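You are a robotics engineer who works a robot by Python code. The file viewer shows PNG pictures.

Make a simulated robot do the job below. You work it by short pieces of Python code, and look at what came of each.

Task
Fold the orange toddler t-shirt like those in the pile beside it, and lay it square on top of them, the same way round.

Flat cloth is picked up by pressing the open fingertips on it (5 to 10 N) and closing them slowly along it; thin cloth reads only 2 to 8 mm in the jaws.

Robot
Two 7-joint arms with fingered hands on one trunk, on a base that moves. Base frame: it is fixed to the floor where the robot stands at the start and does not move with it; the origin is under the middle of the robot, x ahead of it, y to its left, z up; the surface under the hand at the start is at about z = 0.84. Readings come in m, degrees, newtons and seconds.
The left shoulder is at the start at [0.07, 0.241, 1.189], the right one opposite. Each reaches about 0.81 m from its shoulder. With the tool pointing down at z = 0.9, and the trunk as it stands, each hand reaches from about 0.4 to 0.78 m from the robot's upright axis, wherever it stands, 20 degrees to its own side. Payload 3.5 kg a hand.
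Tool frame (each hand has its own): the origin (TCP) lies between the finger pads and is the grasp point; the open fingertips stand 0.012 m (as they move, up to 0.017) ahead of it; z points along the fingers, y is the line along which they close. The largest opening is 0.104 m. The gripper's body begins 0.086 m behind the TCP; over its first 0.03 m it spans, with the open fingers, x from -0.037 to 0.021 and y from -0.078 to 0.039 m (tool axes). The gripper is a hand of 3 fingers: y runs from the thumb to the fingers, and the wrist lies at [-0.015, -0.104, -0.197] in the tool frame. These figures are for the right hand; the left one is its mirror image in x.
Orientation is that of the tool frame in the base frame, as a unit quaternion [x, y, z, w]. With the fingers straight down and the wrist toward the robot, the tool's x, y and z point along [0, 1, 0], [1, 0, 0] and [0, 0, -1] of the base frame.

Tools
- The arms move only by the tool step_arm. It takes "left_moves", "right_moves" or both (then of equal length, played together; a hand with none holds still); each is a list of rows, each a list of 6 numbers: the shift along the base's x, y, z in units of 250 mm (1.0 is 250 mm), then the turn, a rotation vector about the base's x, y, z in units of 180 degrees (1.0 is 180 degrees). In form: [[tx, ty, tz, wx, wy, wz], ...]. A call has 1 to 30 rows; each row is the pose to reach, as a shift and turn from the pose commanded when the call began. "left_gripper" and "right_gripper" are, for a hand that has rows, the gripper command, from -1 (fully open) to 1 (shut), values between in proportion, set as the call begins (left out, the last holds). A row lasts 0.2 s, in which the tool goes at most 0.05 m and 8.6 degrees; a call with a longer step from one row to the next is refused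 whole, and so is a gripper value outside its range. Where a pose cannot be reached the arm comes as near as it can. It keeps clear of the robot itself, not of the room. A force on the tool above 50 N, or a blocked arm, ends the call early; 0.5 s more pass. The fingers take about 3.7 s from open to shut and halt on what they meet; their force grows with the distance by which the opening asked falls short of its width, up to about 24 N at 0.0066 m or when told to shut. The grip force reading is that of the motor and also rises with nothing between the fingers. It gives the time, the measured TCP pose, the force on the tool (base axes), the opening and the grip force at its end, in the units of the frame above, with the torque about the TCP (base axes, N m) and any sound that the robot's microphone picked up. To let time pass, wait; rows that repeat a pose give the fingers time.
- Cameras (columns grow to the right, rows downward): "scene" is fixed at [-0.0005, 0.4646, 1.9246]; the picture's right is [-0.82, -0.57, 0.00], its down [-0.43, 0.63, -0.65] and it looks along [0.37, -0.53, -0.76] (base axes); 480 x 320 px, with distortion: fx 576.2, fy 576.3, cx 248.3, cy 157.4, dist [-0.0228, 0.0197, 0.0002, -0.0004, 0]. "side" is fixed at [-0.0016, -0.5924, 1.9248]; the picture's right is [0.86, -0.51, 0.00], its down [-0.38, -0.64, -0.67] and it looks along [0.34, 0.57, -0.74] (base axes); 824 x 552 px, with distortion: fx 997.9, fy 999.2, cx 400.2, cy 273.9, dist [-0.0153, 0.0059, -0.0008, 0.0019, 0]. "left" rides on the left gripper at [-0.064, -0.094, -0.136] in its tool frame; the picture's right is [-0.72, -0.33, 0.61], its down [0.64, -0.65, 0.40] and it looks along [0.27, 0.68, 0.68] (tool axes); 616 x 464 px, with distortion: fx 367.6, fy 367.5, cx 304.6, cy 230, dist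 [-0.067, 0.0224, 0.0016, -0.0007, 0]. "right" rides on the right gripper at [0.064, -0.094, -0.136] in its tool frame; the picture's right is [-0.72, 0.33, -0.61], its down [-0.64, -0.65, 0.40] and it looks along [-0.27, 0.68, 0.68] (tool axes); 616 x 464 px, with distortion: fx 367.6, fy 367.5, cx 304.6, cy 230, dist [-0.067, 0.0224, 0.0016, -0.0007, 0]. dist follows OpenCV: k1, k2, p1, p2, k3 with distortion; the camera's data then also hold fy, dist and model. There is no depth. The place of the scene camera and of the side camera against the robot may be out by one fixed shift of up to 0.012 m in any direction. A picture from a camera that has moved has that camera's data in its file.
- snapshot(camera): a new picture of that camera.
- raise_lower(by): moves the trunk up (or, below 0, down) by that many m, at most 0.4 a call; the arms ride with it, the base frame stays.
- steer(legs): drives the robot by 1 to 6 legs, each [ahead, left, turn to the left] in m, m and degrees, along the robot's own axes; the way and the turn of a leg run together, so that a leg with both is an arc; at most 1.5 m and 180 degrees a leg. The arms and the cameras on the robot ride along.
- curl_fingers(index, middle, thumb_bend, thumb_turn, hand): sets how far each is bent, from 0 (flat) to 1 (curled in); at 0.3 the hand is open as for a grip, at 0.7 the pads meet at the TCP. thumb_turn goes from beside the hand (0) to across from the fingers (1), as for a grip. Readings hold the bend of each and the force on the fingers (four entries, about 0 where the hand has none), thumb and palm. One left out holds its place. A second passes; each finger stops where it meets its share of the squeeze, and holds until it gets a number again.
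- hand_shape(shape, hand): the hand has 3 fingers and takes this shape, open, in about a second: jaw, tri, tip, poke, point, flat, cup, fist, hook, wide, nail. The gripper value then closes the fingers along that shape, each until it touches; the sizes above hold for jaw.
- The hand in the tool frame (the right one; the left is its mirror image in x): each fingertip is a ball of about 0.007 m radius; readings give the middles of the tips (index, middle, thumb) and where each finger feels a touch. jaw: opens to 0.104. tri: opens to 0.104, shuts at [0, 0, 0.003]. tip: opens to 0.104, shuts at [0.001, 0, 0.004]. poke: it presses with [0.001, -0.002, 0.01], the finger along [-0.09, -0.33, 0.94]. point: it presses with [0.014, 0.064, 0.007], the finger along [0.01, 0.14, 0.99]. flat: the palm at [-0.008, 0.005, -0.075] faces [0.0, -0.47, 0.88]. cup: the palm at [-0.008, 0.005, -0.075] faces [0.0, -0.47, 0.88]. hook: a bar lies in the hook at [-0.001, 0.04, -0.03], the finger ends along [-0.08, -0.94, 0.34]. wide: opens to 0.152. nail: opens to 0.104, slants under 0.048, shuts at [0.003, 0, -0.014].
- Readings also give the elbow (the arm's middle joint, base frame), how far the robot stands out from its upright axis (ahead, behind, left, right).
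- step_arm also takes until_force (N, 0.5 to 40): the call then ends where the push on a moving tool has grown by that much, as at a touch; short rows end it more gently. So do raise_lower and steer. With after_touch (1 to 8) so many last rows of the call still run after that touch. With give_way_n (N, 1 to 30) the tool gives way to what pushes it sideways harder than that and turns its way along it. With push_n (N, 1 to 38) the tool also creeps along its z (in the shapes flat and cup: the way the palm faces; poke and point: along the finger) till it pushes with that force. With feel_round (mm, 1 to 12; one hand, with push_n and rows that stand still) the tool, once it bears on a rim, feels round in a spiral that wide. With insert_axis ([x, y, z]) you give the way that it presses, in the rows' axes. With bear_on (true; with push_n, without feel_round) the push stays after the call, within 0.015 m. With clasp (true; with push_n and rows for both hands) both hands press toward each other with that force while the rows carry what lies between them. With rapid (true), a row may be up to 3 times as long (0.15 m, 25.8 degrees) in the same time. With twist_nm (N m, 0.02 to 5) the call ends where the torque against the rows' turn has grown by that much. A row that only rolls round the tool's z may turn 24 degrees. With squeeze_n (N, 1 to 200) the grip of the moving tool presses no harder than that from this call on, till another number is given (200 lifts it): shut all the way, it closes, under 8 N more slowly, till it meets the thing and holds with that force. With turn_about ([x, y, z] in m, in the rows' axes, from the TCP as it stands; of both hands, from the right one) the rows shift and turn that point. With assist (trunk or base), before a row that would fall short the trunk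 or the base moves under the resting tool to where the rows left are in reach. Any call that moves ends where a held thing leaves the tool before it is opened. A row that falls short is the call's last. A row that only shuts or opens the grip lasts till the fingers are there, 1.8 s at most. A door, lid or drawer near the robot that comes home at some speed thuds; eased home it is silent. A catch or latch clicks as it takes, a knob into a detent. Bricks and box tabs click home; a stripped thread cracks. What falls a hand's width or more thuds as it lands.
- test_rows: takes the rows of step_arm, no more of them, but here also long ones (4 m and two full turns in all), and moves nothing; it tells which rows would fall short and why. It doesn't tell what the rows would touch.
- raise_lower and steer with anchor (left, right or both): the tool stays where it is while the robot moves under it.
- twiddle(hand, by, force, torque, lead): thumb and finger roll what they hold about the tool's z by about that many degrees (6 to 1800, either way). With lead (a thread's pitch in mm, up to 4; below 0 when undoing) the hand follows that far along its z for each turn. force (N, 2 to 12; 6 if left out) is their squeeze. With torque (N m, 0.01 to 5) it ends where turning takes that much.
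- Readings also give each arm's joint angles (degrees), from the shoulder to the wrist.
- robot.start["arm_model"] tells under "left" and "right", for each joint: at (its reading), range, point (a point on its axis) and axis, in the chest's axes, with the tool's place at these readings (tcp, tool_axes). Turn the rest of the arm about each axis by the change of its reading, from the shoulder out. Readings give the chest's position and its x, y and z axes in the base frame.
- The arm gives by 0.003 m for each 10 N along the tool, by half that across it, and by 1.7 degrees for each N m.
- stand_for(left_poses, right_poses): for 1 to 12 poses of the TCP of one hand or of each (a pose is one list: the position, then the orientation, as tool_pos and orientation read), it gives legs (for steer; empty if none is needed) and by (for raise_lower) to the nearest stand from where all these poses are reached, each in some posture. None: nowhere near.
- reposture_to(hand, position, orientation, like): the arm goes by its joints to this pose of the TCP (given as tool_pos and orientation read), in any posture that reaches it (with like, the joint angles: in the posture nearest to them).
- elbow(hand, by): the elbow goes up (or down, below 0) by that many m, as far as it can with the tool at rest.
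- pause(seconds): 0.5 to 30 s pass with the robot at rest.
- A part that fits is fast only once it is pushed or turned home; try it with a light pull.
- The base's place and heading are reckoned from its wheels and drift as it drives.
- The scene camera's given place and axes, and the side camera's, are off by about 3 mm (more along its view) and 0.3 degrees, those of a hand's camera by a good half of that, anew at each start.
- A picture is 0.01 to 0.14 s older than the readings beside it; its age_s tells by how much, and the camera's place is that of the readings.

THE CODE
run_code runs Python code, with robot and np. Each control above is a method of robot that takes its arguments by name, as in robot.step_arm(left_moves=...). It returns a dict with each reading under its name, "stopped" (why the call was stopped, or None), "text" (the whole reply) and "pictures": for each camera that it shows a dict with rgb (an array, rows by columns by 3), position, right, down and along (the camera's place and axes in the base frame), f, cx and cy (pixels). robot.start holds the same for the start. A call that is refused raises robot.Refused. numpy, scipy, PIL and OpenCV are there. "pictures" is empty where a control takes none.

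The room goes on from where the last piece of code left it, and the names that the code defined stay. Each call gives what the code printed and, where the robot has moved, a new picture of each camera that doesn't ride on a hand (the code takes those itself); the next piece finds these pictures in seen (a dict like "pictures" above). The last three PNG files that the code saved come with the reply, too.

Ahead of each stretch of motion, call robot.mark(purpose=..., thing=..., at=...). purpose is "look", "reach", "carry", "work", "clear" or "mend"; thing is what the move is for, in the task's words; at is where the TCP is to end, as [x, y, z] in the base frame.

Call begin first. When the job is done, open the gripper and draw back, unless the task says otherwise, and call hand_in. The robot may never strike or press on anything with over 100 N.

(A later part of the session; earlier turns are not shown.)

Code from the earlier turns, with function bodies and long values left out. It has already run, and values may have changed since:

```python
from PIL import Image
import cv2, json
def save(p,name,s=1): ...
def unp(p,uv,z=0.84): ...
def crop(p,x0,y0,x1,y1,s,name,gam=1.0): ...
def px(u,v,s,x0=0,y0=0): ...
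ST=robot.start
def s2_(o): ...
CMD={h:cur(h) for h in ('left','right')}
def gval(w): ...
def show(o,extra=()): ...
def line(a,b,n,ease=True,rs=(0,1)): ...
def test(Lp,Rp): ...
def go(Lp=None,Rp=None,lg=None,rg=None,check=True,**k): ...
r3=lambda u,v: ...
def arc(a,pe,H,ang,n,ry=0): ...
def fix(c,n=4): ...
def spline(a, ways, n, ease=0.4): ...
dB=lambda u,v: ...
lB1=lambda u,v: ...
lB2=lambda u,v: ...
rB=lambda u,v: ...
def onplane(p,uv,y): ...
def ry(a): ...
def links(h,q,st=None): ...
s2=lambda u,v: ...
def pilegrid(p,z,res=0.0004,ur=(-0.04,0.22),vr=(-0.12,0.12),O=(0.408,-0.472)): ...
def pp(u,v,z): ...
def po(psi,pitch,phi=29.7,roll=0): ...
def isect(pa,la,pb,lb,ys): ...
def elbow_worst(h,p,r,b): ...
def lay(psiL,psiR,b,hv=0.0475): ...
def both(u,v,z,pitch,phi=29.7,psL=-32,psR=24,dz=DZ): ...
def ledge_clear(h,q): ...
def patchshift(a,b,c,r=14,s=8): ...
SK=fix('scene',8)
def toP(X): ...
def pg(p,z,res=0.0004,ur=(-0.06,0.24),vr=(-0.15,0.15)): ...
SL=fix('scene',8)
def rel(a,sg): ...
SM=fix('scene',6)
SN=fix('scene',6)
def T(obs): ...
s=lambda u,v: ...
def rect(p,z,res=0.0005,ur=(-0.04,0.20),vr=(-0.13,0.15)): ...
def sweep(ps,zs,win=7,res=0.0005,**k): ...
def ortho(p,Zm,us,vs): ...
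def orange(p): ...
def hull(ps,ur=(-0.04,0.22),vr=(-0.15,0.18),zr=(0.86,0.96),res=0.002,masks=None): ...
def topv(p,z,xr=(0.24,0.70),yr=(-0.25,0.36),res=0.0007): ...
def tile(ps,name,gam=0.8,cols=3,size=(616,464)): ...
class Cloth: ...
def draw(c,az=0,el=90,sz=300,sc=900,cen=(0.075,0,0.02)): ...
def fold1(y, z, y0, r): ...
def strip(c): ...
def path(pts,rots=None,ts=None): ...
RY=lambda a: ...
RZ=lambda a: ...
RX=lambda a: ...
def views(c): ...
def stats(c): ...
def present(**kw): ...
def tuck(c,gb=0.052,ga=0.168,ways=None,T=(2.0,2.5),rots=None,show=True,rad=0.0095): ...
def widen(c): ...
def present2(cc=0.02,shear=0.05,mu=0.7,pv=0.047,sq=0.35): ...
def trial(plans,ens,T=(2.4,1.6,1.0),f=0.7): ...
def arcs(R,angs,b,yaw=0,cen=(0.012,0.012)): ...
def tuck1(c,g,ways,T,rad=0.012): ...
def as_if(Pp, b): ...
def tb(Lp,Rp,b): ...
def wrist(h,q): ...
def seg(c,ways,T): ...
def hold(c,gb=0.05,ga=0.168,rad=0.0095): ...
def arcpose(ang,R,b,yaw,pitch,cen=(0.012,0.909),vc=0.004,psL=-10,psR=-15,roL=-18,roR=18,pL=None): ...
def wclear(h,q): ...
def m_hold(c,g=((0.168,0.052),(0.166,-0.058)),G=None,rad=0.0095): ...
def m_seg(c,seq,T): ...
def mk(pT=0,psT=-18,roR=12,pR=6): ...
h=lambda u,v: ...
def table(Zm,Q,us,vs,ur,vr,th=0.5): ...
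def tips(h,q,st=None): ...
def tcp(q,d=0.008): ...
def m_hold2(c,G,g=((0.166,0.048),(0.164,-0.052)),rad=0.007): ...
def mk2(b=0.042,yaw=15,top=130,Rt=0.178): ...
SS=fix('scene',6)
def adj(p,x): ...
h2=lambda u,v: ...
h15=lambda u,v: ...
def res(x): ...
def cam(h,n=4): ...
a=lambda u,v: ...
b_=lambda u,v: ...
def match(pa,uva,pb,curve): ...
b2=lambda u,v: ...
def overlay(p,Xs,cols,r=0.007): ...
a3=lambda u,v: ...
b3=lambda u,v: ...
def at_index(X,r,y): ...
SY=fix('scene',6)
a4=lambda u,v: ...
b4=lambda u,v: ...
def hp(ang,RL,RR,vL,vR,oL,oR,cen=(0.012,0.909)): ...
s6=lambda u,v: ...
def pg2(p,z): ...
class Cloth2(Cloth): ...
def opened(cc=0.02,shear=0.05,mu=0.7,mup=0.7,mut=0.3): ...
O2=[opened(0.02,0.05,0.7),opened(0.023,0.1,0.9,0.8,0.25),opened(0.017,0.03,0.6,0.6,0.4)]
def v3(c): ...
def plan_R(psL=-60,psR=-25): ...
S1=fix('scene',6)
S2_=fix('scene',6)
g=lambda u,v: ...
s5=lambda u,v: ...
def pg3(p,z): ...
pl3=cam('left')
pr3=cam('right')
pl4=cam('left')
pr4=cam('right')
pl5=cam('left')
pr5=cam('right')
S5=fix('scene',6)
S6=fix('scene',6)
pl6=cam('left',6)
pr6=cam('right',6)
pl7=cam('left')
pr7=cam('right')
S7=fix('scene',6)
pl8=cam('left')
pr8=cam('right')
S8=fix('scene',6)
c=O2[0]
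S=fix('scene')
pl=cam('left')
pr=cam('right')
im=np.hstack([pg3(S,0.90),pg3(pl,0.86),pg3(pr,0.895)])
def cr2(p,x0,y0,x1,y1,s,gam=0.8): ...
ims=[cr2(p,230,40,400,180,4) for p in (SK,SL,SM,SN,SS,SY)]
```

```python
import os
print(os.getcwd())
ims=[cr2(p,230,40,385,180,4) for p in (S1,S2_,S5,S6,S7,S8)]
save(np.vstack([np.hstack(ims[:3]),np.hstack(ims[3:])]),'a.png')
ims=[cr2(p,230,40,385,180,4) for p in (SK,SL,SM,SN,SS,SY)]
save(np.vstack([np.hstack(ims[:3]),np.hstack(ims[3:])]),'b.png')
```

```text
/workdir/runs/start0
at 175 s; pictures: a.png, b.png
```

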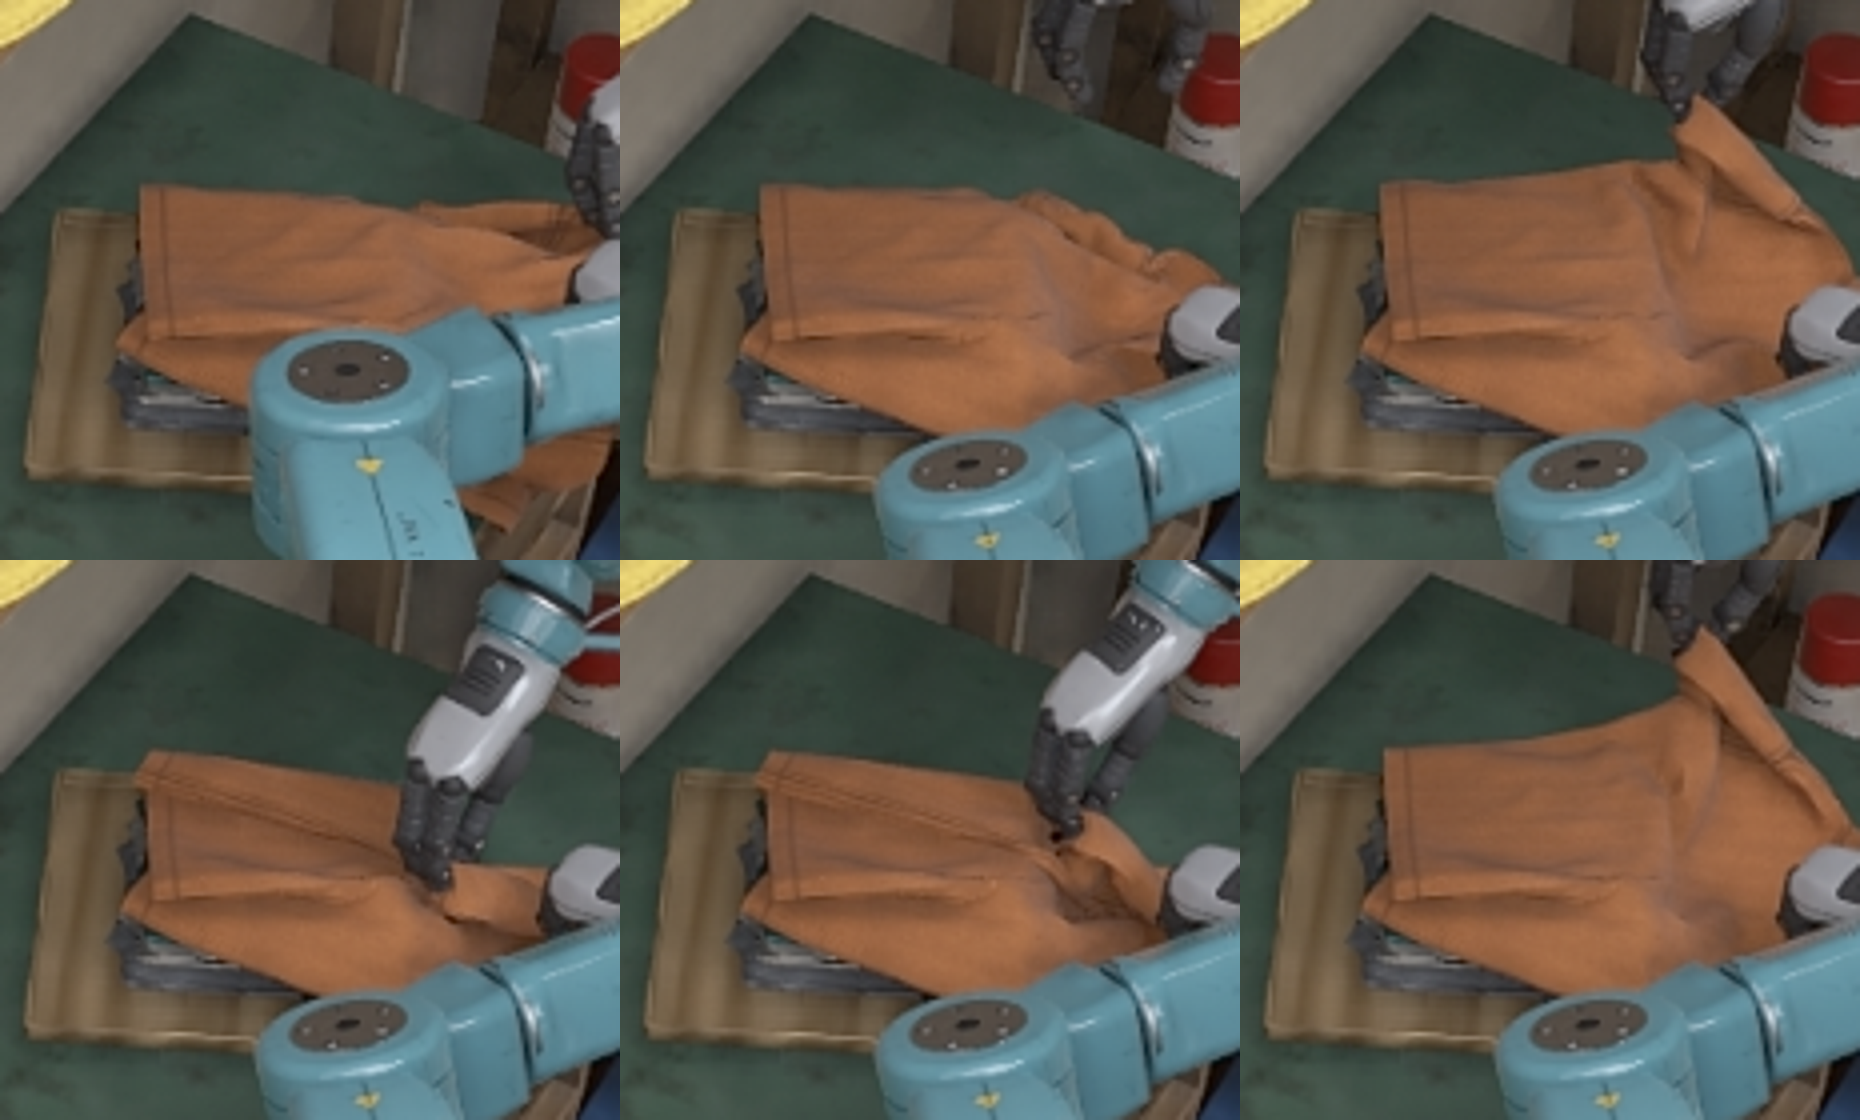

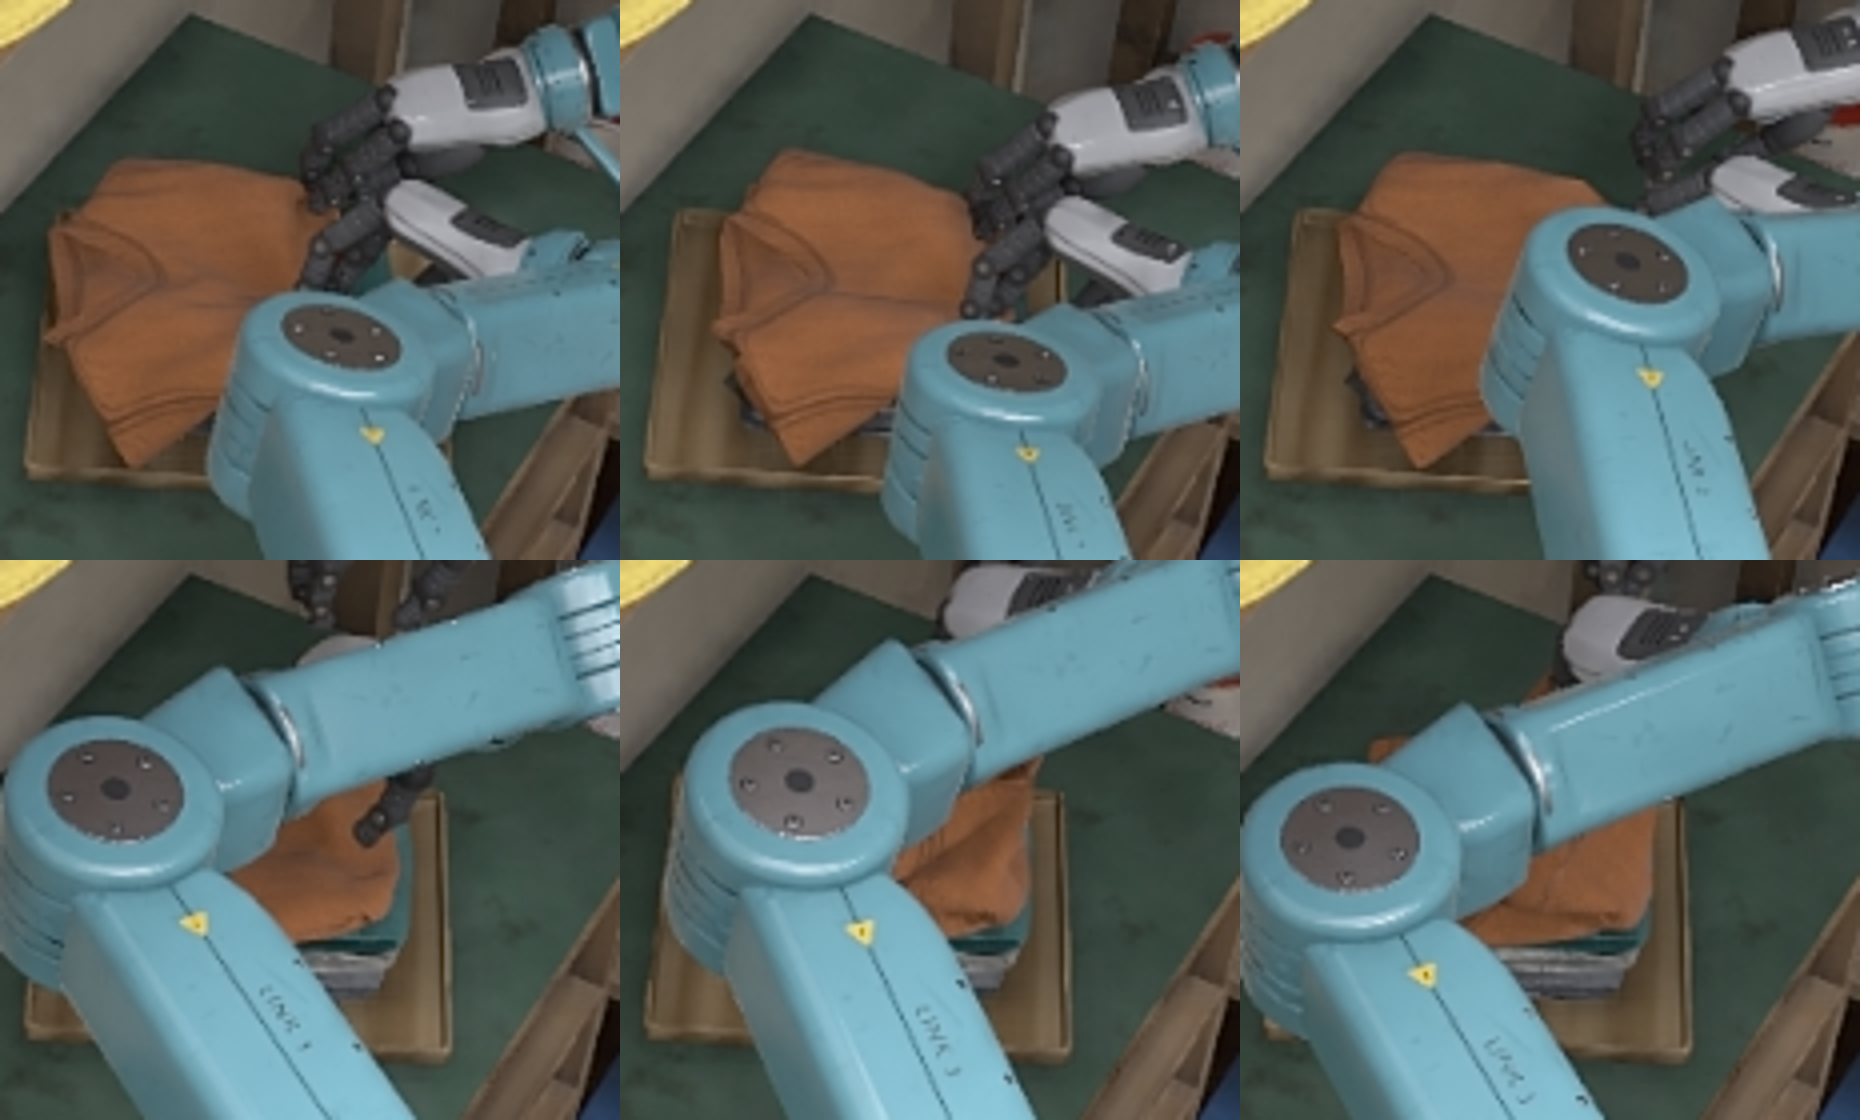

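```python
crop(pr,150,0,380,200,5,'a.png',0.8)
crop(pr3,280,0,460,200,5,'b.png',0.8)
crop(S,245,70,345,160,10,'c.png',0.8)
print(ST['text'] if 'text' in ST else ST.keys())
```

```text
clock: 174.3
left_tool_pos: [0.266, -0.4934, 0.8642]
left_orientation: [0.751, 0.652, -0.019, 0.102]
left_contact_force: [-0.8, 0.0, -0.5]
left_moment: [-0.01, -0.12, 0.02]
left_opening: 0.0
left_gripper_force: 24.5
left_shape: jaw
left_bend: [0.71, 0.7, 0.7, 1.0]
left_finger forces: [0.1, 0.0, 0.0, 0.1, 0.0, 0.0]
left_fingertips: [[-0.0062, -0.0016, 0.0032], [0.007, 0.0032, 0.0049], [0.0023, -0.0057, 0.0037]]
left_joint angles: [68.2, -20.4, -93.5, 76.9, 16.7, -99.8, 112.1]
left_elbow: [0.268, -0.179, 1.052]
right_tool_pos: [0.4376, -0.6263, 0.9552]
right_orientation: [0.424, 0.905, 0.009, 0.027]
right_contact_force: [-0.3, 0.1, -0.1]
right_moment: [-0.01, -0.05, -0.01]
right_opening: 0.0
right_gripper_force: 24.1
right_shape: jaw
right_bend: [0.69, 0.71, 0.7, 1.0]
right_finger forces: [0.0, 0.0, 0.1, 0.0, 0.0, 0.0]
right_fingertips: [[0.0021, 0.009, 0.0035], [-0.01, 0.002, 0.0038], [0.0011, -0.0048, 0.0028]]
right_joint angles: [103.4, 37.1, -110.9, 58.4, -44.2, 50.6, 120.0]
right_elbow: [0.086, -0.655, 1.203]
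right joints allow a turn about the tool's z of: [30.0, -20.0]
trunk travel left (down, up): [-0.286, 0.468]
robot x, y, heading: [-0.0517, -0.1599, -23.2]
stands out: [0.67, 0.24, 0.31, 0.47]
chest position: [-0.0098, -0.1777, 1.1918]
chest axes: [[0.9098, -0.391, -0.1391], [0.3948, 0.9188, -0.0001], [0.1278, -0.0549, 0.9903]]
at 175 s; pictures: a.png, b.png, c.png
```

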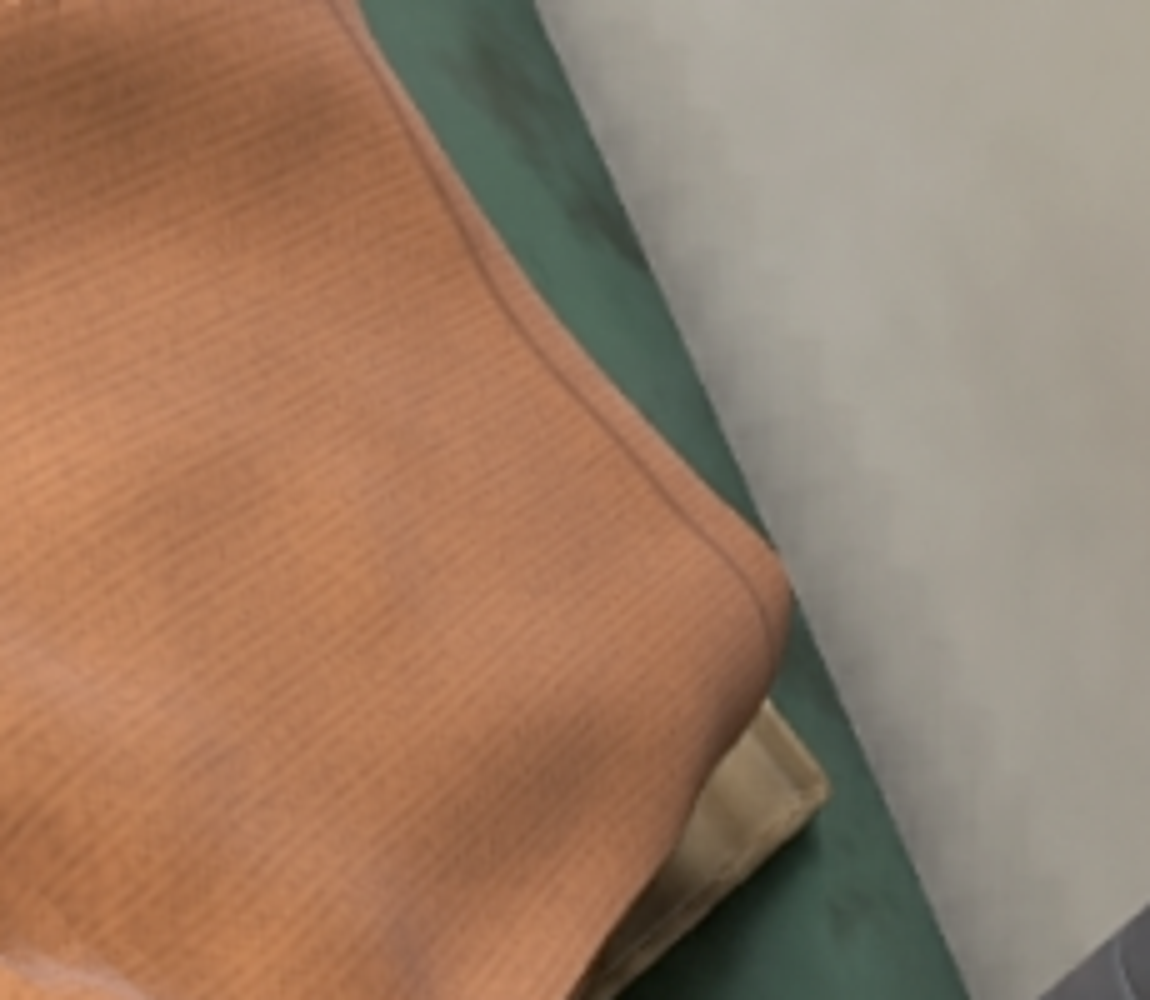

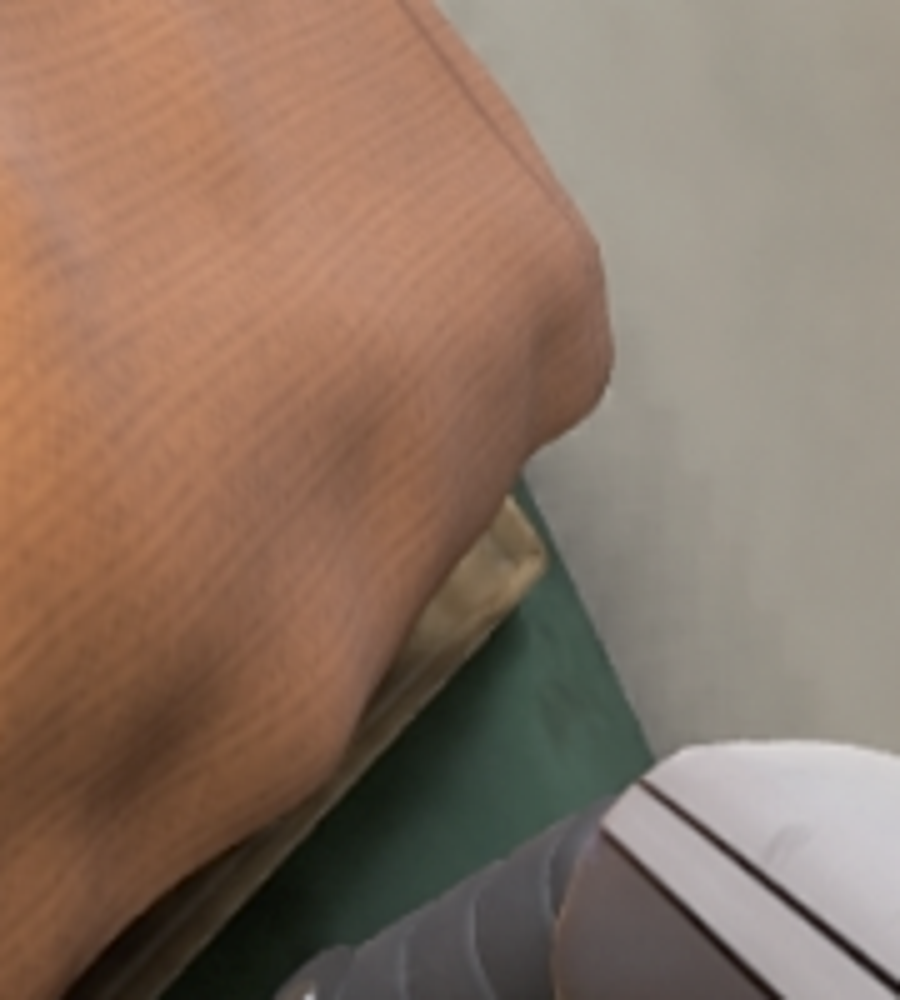

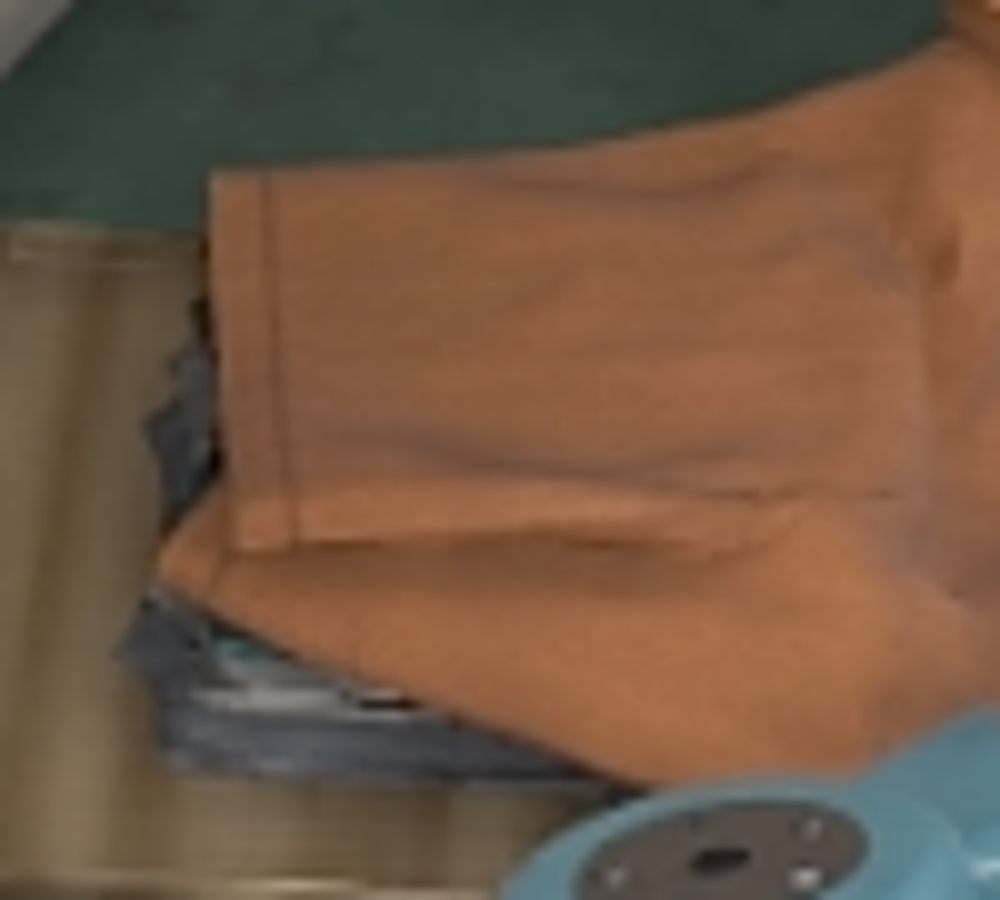

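```python
crop(pl,110,250,400,450,5,'a.png',0.8)
for h in ('left','right'):
    print(h,[ (round(j['at']),j['range']) for j in robot.start['arm_model'][h]['joints']] if 'joints' in robot.start['arm_model'][h] else robot.start['arm_model'][h])
```

```text
left {'at': [109.8, 48.2, -71.23, 119.05, 75.31, -97.5, 67.18], 'range': [[-66.0, 170.0], [-23.0, 147.0], [-147.0, 147.0], [2.0, 144.0], [-164.0, 164.0], [-115.0, 115.0], [-172.0, 172.0]], 'point': [[0.02, 0.1735, 0.0], [0.02, 0.2405, 0.0], [0.0767, 0.308, 0.0204], [0.2251, 0.4472, 0.0837], [0.2647, 0.3757, 0.1293], [0.2989, 0.2028, 0.1983], [0.3377, 0.2028, 0.1593]], 'axis': [[0.0, -1.0, 0.0], [-0.3388, 0.0, 0.9409], [-0.6272, -0.7454, -0.2258], [0.5465, -0.2145, -0.8095], [-0.1806, 0.9137, -0.3641], [-0.6524, -0.3883, -0.6508], [-0.7061, -0.0004, 0.7081]], 'slides': [False, False, False, False, False, False, False], 'tcp': [0.4295, 0.1877, 0.0173], 'tool_axes': [[-0.0006, 1.0, -0.0001], [0.9905, 0.0006, 0.1378], [0.1378, 0.0, -0.9905]]}
right {'at': [93.82, 63.5, -52.6, 115.77, 74.21, -96.81, 45.54], 'range': [[-66.0, 170.0], [-23.0, 147.0], [-147.0, 147.0], [2.0, 144.0], [-164.0, 164.0], [-115.0, 115.0], [-172.0, 172.0]], 'point': [[0.02, -0.1735, 0.0], [0.02, -0.2405, 0.0], [0.0603, -0.3215, 0.0027], [0.1735, -0.5003, 0.0277], [0.2298, -0.4559, 0.0879], [0.3072, -0.3218, 0.1969], [0.3461, -0.3219, 0.158]], 'axis': [[0.0, -1.0, 0.0], [0.0667, 0.0, -0.9978], [0.4451, -0.895, 0.0297], [-0.5954, -0.271, 0.7564], [0.4088, 0.7082, 0.5756], [0.5036, -0.701, 0.5049], [0.7073, -0.0012, -0.707]], 'slides': [False, False, False, False, False, False, False], 'tcp': [0.4381, -0.3069, 0.0161], 'tool_axes': [[0.0015, 1.0, -0.0002], [0.9902, -0.0014, 0.1394], [0.1394, -0.0004, -0.9902]]}
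at 175 s; pictures: a.png
```

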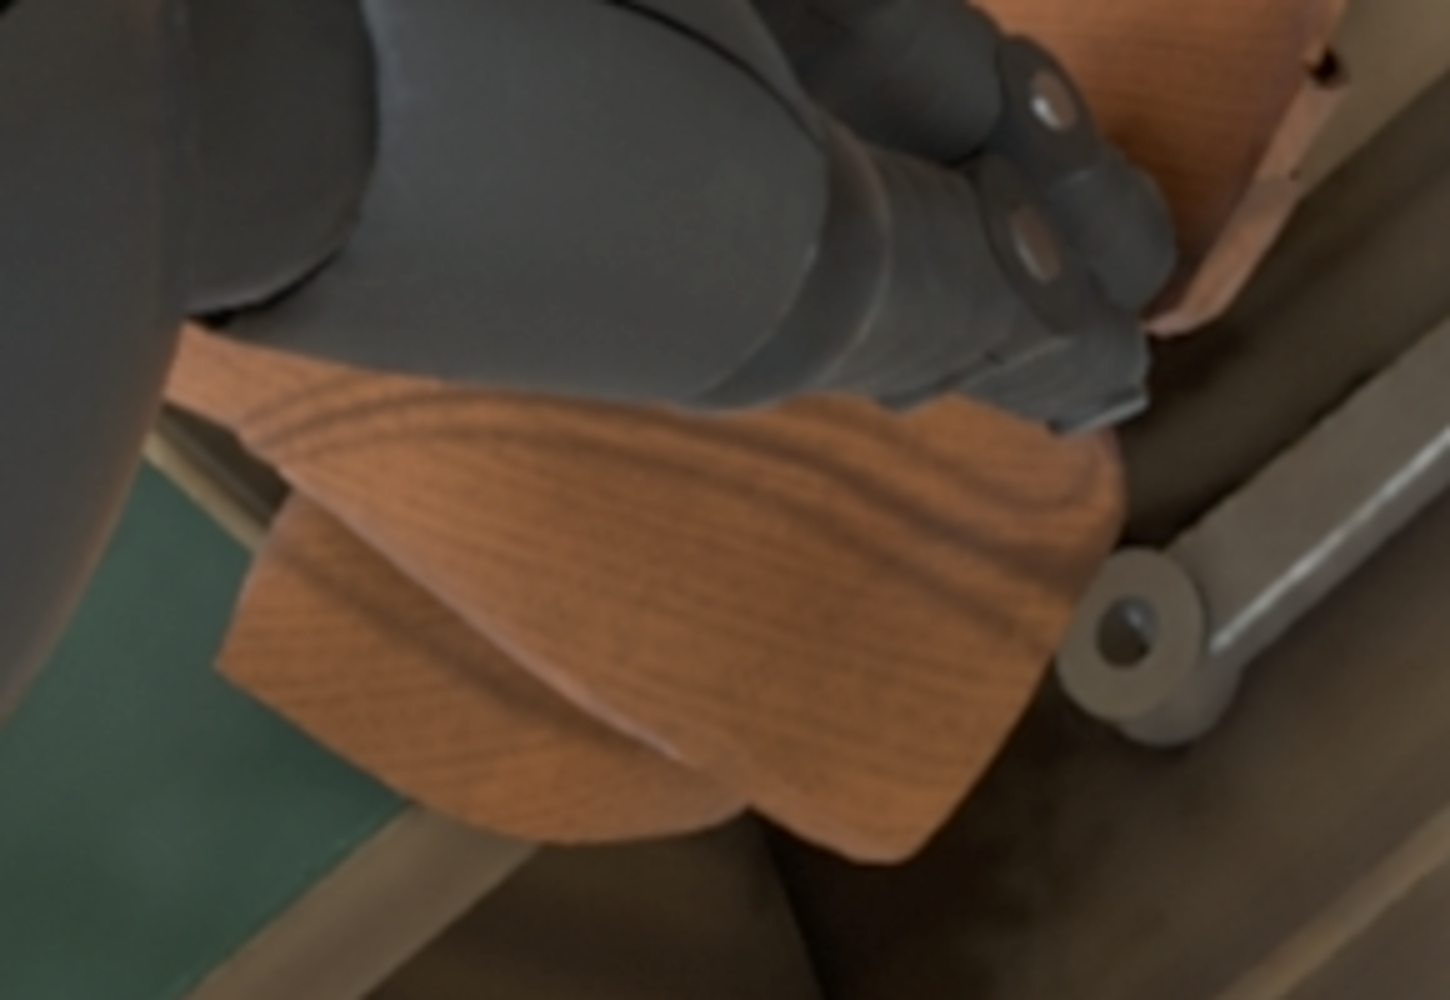

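```python
c10=lambda u,v: px(u,v,10,245,70)
print('corner scene', toP(unp(S,c10(158,578),0.898)[0]), 'pleat corner',toP(unp(S,c10(235,550),0.91)[0]),'right top',toP(unp(S,c10(210,175),0.90)[0]))
print(T([(S,c10(158,578)),(pr5,(1478-1232,40))]))
print(T([(S,c10(210,175)),(pr,px(785,570,5,150,0))]))
for psi in (-10,-25,-40,-55,-70,-85):
    for lam in (0,15):
        r=po(psi,lam*np.cos(np.radians(psi)),roll=lam*np.sin(np.radians(psi)))
        Lp=spline(CMD['left'],[(pp(-0.12,0.05,0.93),CMD['left'][1]),(pp(0.12,0.07,0.95),r),(pp(0.13,0.066,0.905),r)],16)+[(pp(0.13,0.16,0.91),r),(pp(0.135,0.075,0.965),r),(pp(0.14,0.012,0.915),r)]
        print(psi,lam,s2_(test(Lp,None)))
for psi in (20,5,-10,-30,-50):
    for lam in (0,10,20):
        r=po(psi,lam*np.cos(np.radians(-40)),roll=lam*np.sin(np.radians(-40))) if psi<0 else po(psi,lam)
        Rp=spline(CMD['right'],[(pp(-0.06,-0.02,0.93),po(30,3)),(pp(0.12,-0.05,0.94),r),(pp(0.135,-0.055,0.905),r)],16)+[(pp(0.135,-0.075,0.965),r),(pp(0.14,-0.005,0.915),r)]
        print('R',psi,lam,s2_(test(None,Rp)))
```

```text
corner scene [0.1568 0.0555 0.898 ] pleat corner [0.1383 0.0561 0.91  ] right top [ 0.1531 -0.0864  0.9   ]
(array([0.1549, 0.0717, 0.9129]), array([0.0019, 0.0019]))
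(array([ 0.1519, -0.0712,  0.9122]), array([0.0015, 0.0015]))
-10 0 ['l:ok', 'r:ok']
-10 15 ['l:ok', 'r:ok']
-25 0 ['l:ok', 'r:ok']
-25 15 ['l:ok', 'r:ok']
-40 0 ['l:ok', 'r:ok']
-40 15 ['l:ok', 'r:ok']
-55 0 ['l:ok', 'r:ok']
-55 15 ['l:ok', 'r:ok']
-70 0 ['l:ok', 'r:ok']
-70 15 ['l:ok', 'r:ok']
-85 0 ['l:ok', 'r:ok']
-85 15 ['l:ok', 'r:ok']
R 20 0 ['l:ok', 'r:row 14, 15, 16, 17, 18 (row 14: the arm is stretched; short by 0.013 m an']
R 20 10 ['l:ok', 'r:row 16, 17, 18 (row 16: the arm is stretched; short by 0.006 m and 0.0 de']
R 20 20 ['l:ok', 'r:ok']
R 5 0 ['l:ok', 'r:row 17 (row 17: the arm is stretched; short by 0.041 m and 0.0 degrees; a']
R 5 10 ['l:ok', 'r:ok']
R 5 20 ['l:ok', 'r:ok']
R -10 0 ['l:ok', 'r:ok']
R -10 10 ['l:ok', 'r:row 18 (row 18: joint 3, 7 at its end; short by 0.029 m and 0.0 degrees; ']
R -10 20 ['l:ok', 'r:ok']
R -30 0 ['l:ok', 'r:row 12, 13, 14, 15, 16, 17, 18 (row 12: joint 3, 7 at its end; short by 0']
R -30 10 ['l:ok', 'r:row 11, 12, 13, 14, 15, 16, 17, 18 (row 11: joint 3, 7 at its end; short ']
R -30 20 ['l:ok', 'r:ok']
R -50 0 ['l:ok', 'r:row 10, 11, 12, 13, 14, 15, 16, 17, 18 (row 10: joint 3, 7 at its end; sh']
R -50 10 ['l:ok', 'r:row 9, 10, 11, 12, 13, 14, 15, 16, 17, 18 (row 9: joint 3, 7 at its end; ']
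R -50 20 ['l:ok', 'r:row 10, 11, 12, 13, 14, 15, 16, 17, 18 (row 10: the arm would meet the ot']
at 175 s; pictures: scene, side
```

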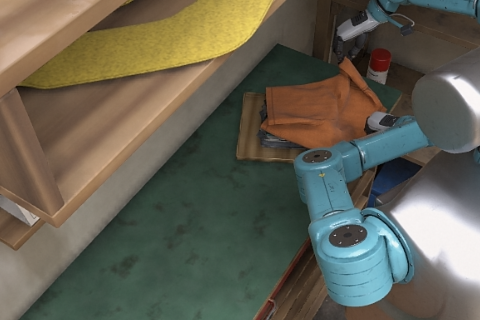

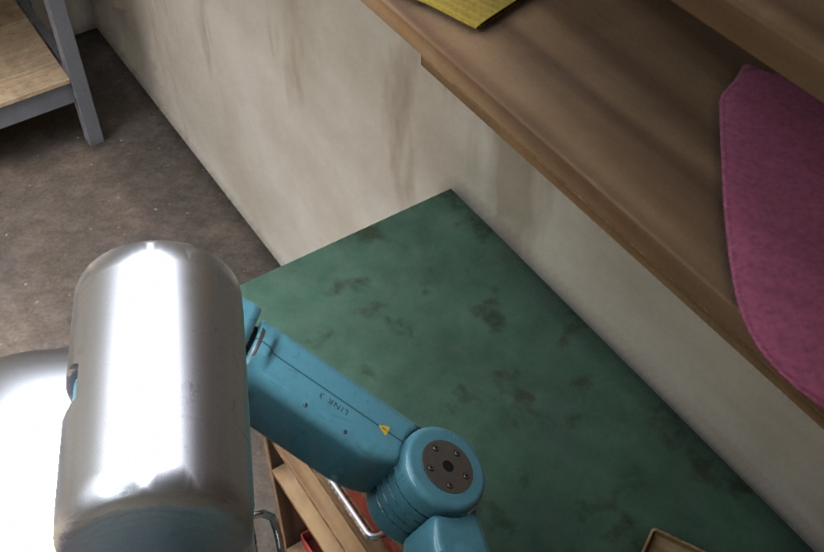

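```python
robot.mark(purpose='mend',thing='orange t-shirt: set the left shoulder down on the table',at=pp(-0.118,0.035,0.861).tolist())
r0=CMD['left'][1]
o=go(line(CMD['left'],(pp(-0.118,0.035,0.861),r0),3),None); show(o)
robot.mark(purpose='mend',thing='orange t-shirt: reach for the left hem corner to take out the pleat',at=pp(0.105,0.09,0.955).tolist())
p0=CMD['left'][0]
Lp=[(p0,r0)]*3+spline(CMD['left'],[(pp(-0.128,0.04,0.872),r0),(pp(-0.125,0.05,0.915),r0),(pp(-0.02,0.08,0.965),po(-42,0,roll=-5)),(pp(0.105,0.09,0.955),po(-45,0))],15)
o=go(Lp,None,lg=gval(0.028)); show(o)
pl9=cam('left'); pr9=cam('right'); S9=fix('scene')
save(np.hstack([pl9['rgb'],pr9['rgb']]),'a.png',1.5); crop(S9,220,40,420,220,5,'b.png',0.8)
```

```text
t 175.7 stopped None
left [0.2879, -0.5004, 0.8611] F [-1.3, 0.2, 0.4] open 0.0 gf 24.0 ff [0.0, 0.0, 0.0, 0.1, 0.0, 0.1] tips [[-0.0062, -0.0016, 0.0032], [0.007, 0.0032, 0.0049], [0.0023, -0.0057, 0.0037]]
right [0.4374, -0.6262, 0.9556] F [-0.8, 0.4, -0.5] open 0.0 gf 23.8 ff [0.0, 0.0, 0.1, 0.0, 0.1, 0.0] tips [[0.0021, 0.009, 0.0035], [-0.01, 0.002, 0.0038], [0.0011, -0.0048, 0.0028]]
t 180.7 stopped None
left [0.4544, -0.3424, 0.9554] F [-0.5, -0.4, -0.2] open 0.0297 gf 0.0 ff [0.2, 0.0, 0.0, 0.0, 0.0, 0.1] tips [[-0.0065, 0.0207, 0.0045], [0.0106, 0.0219, 0.0027], [-0.001, -0.0218, 0.0029]]
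right [0.4375, -0.6263, 0.9555] F [-0.6, -0.1, -0.3] open 0.0 gf 23.7 ff [0.1, 0.1, 0.0, 0.0, 0.0, 0.1] tips [[0.0021, 0.009, 0.0035], [-0.01, 0.002, 0.0038], [0.0011, -0.0048, 0.0028]]
at 181 s; pictures: scene, side, a.png, b.png
```

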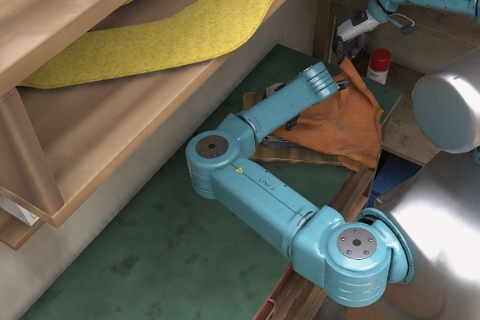

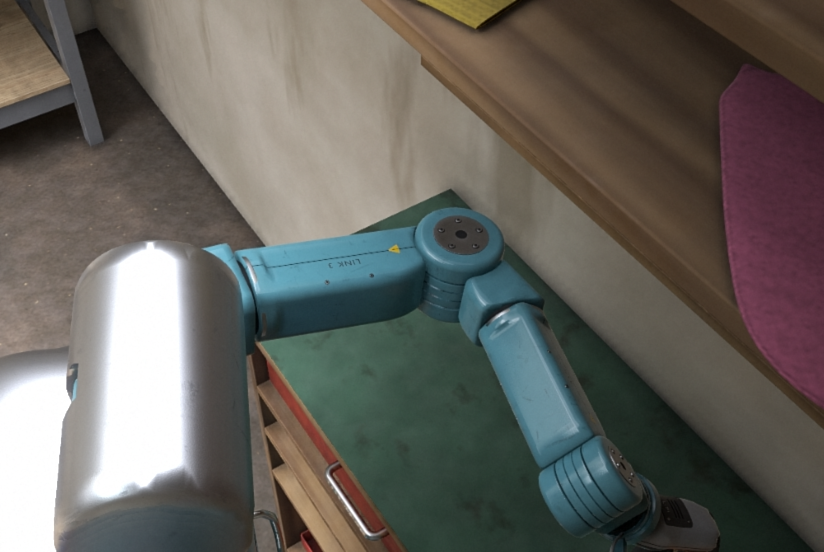

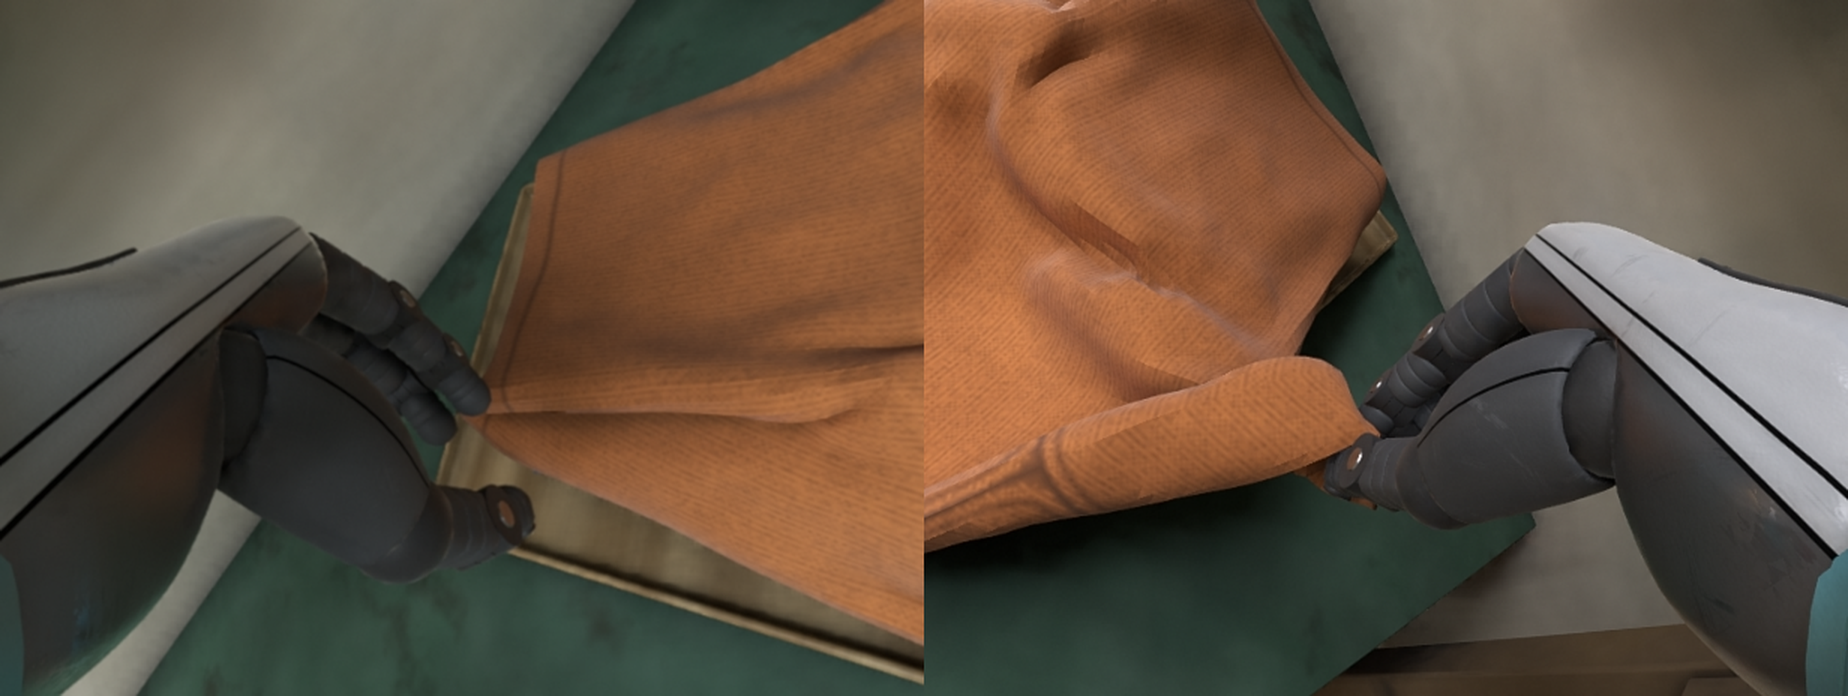

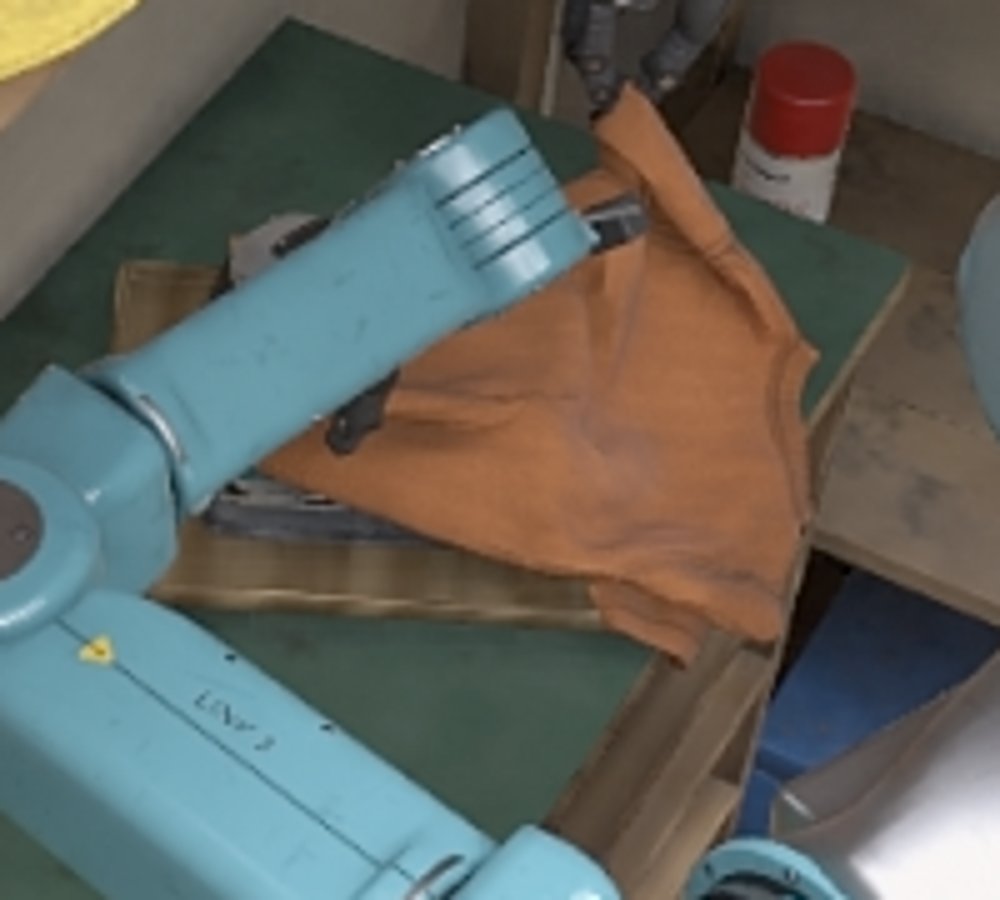

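```python
crop(pl9,280,220,480,380,7,'a.png',0.7)
crop(pr5,90,20,270,110,8,'b.png',0.8)
```

```text
at 181 s; pictures: a.png, b.png
```

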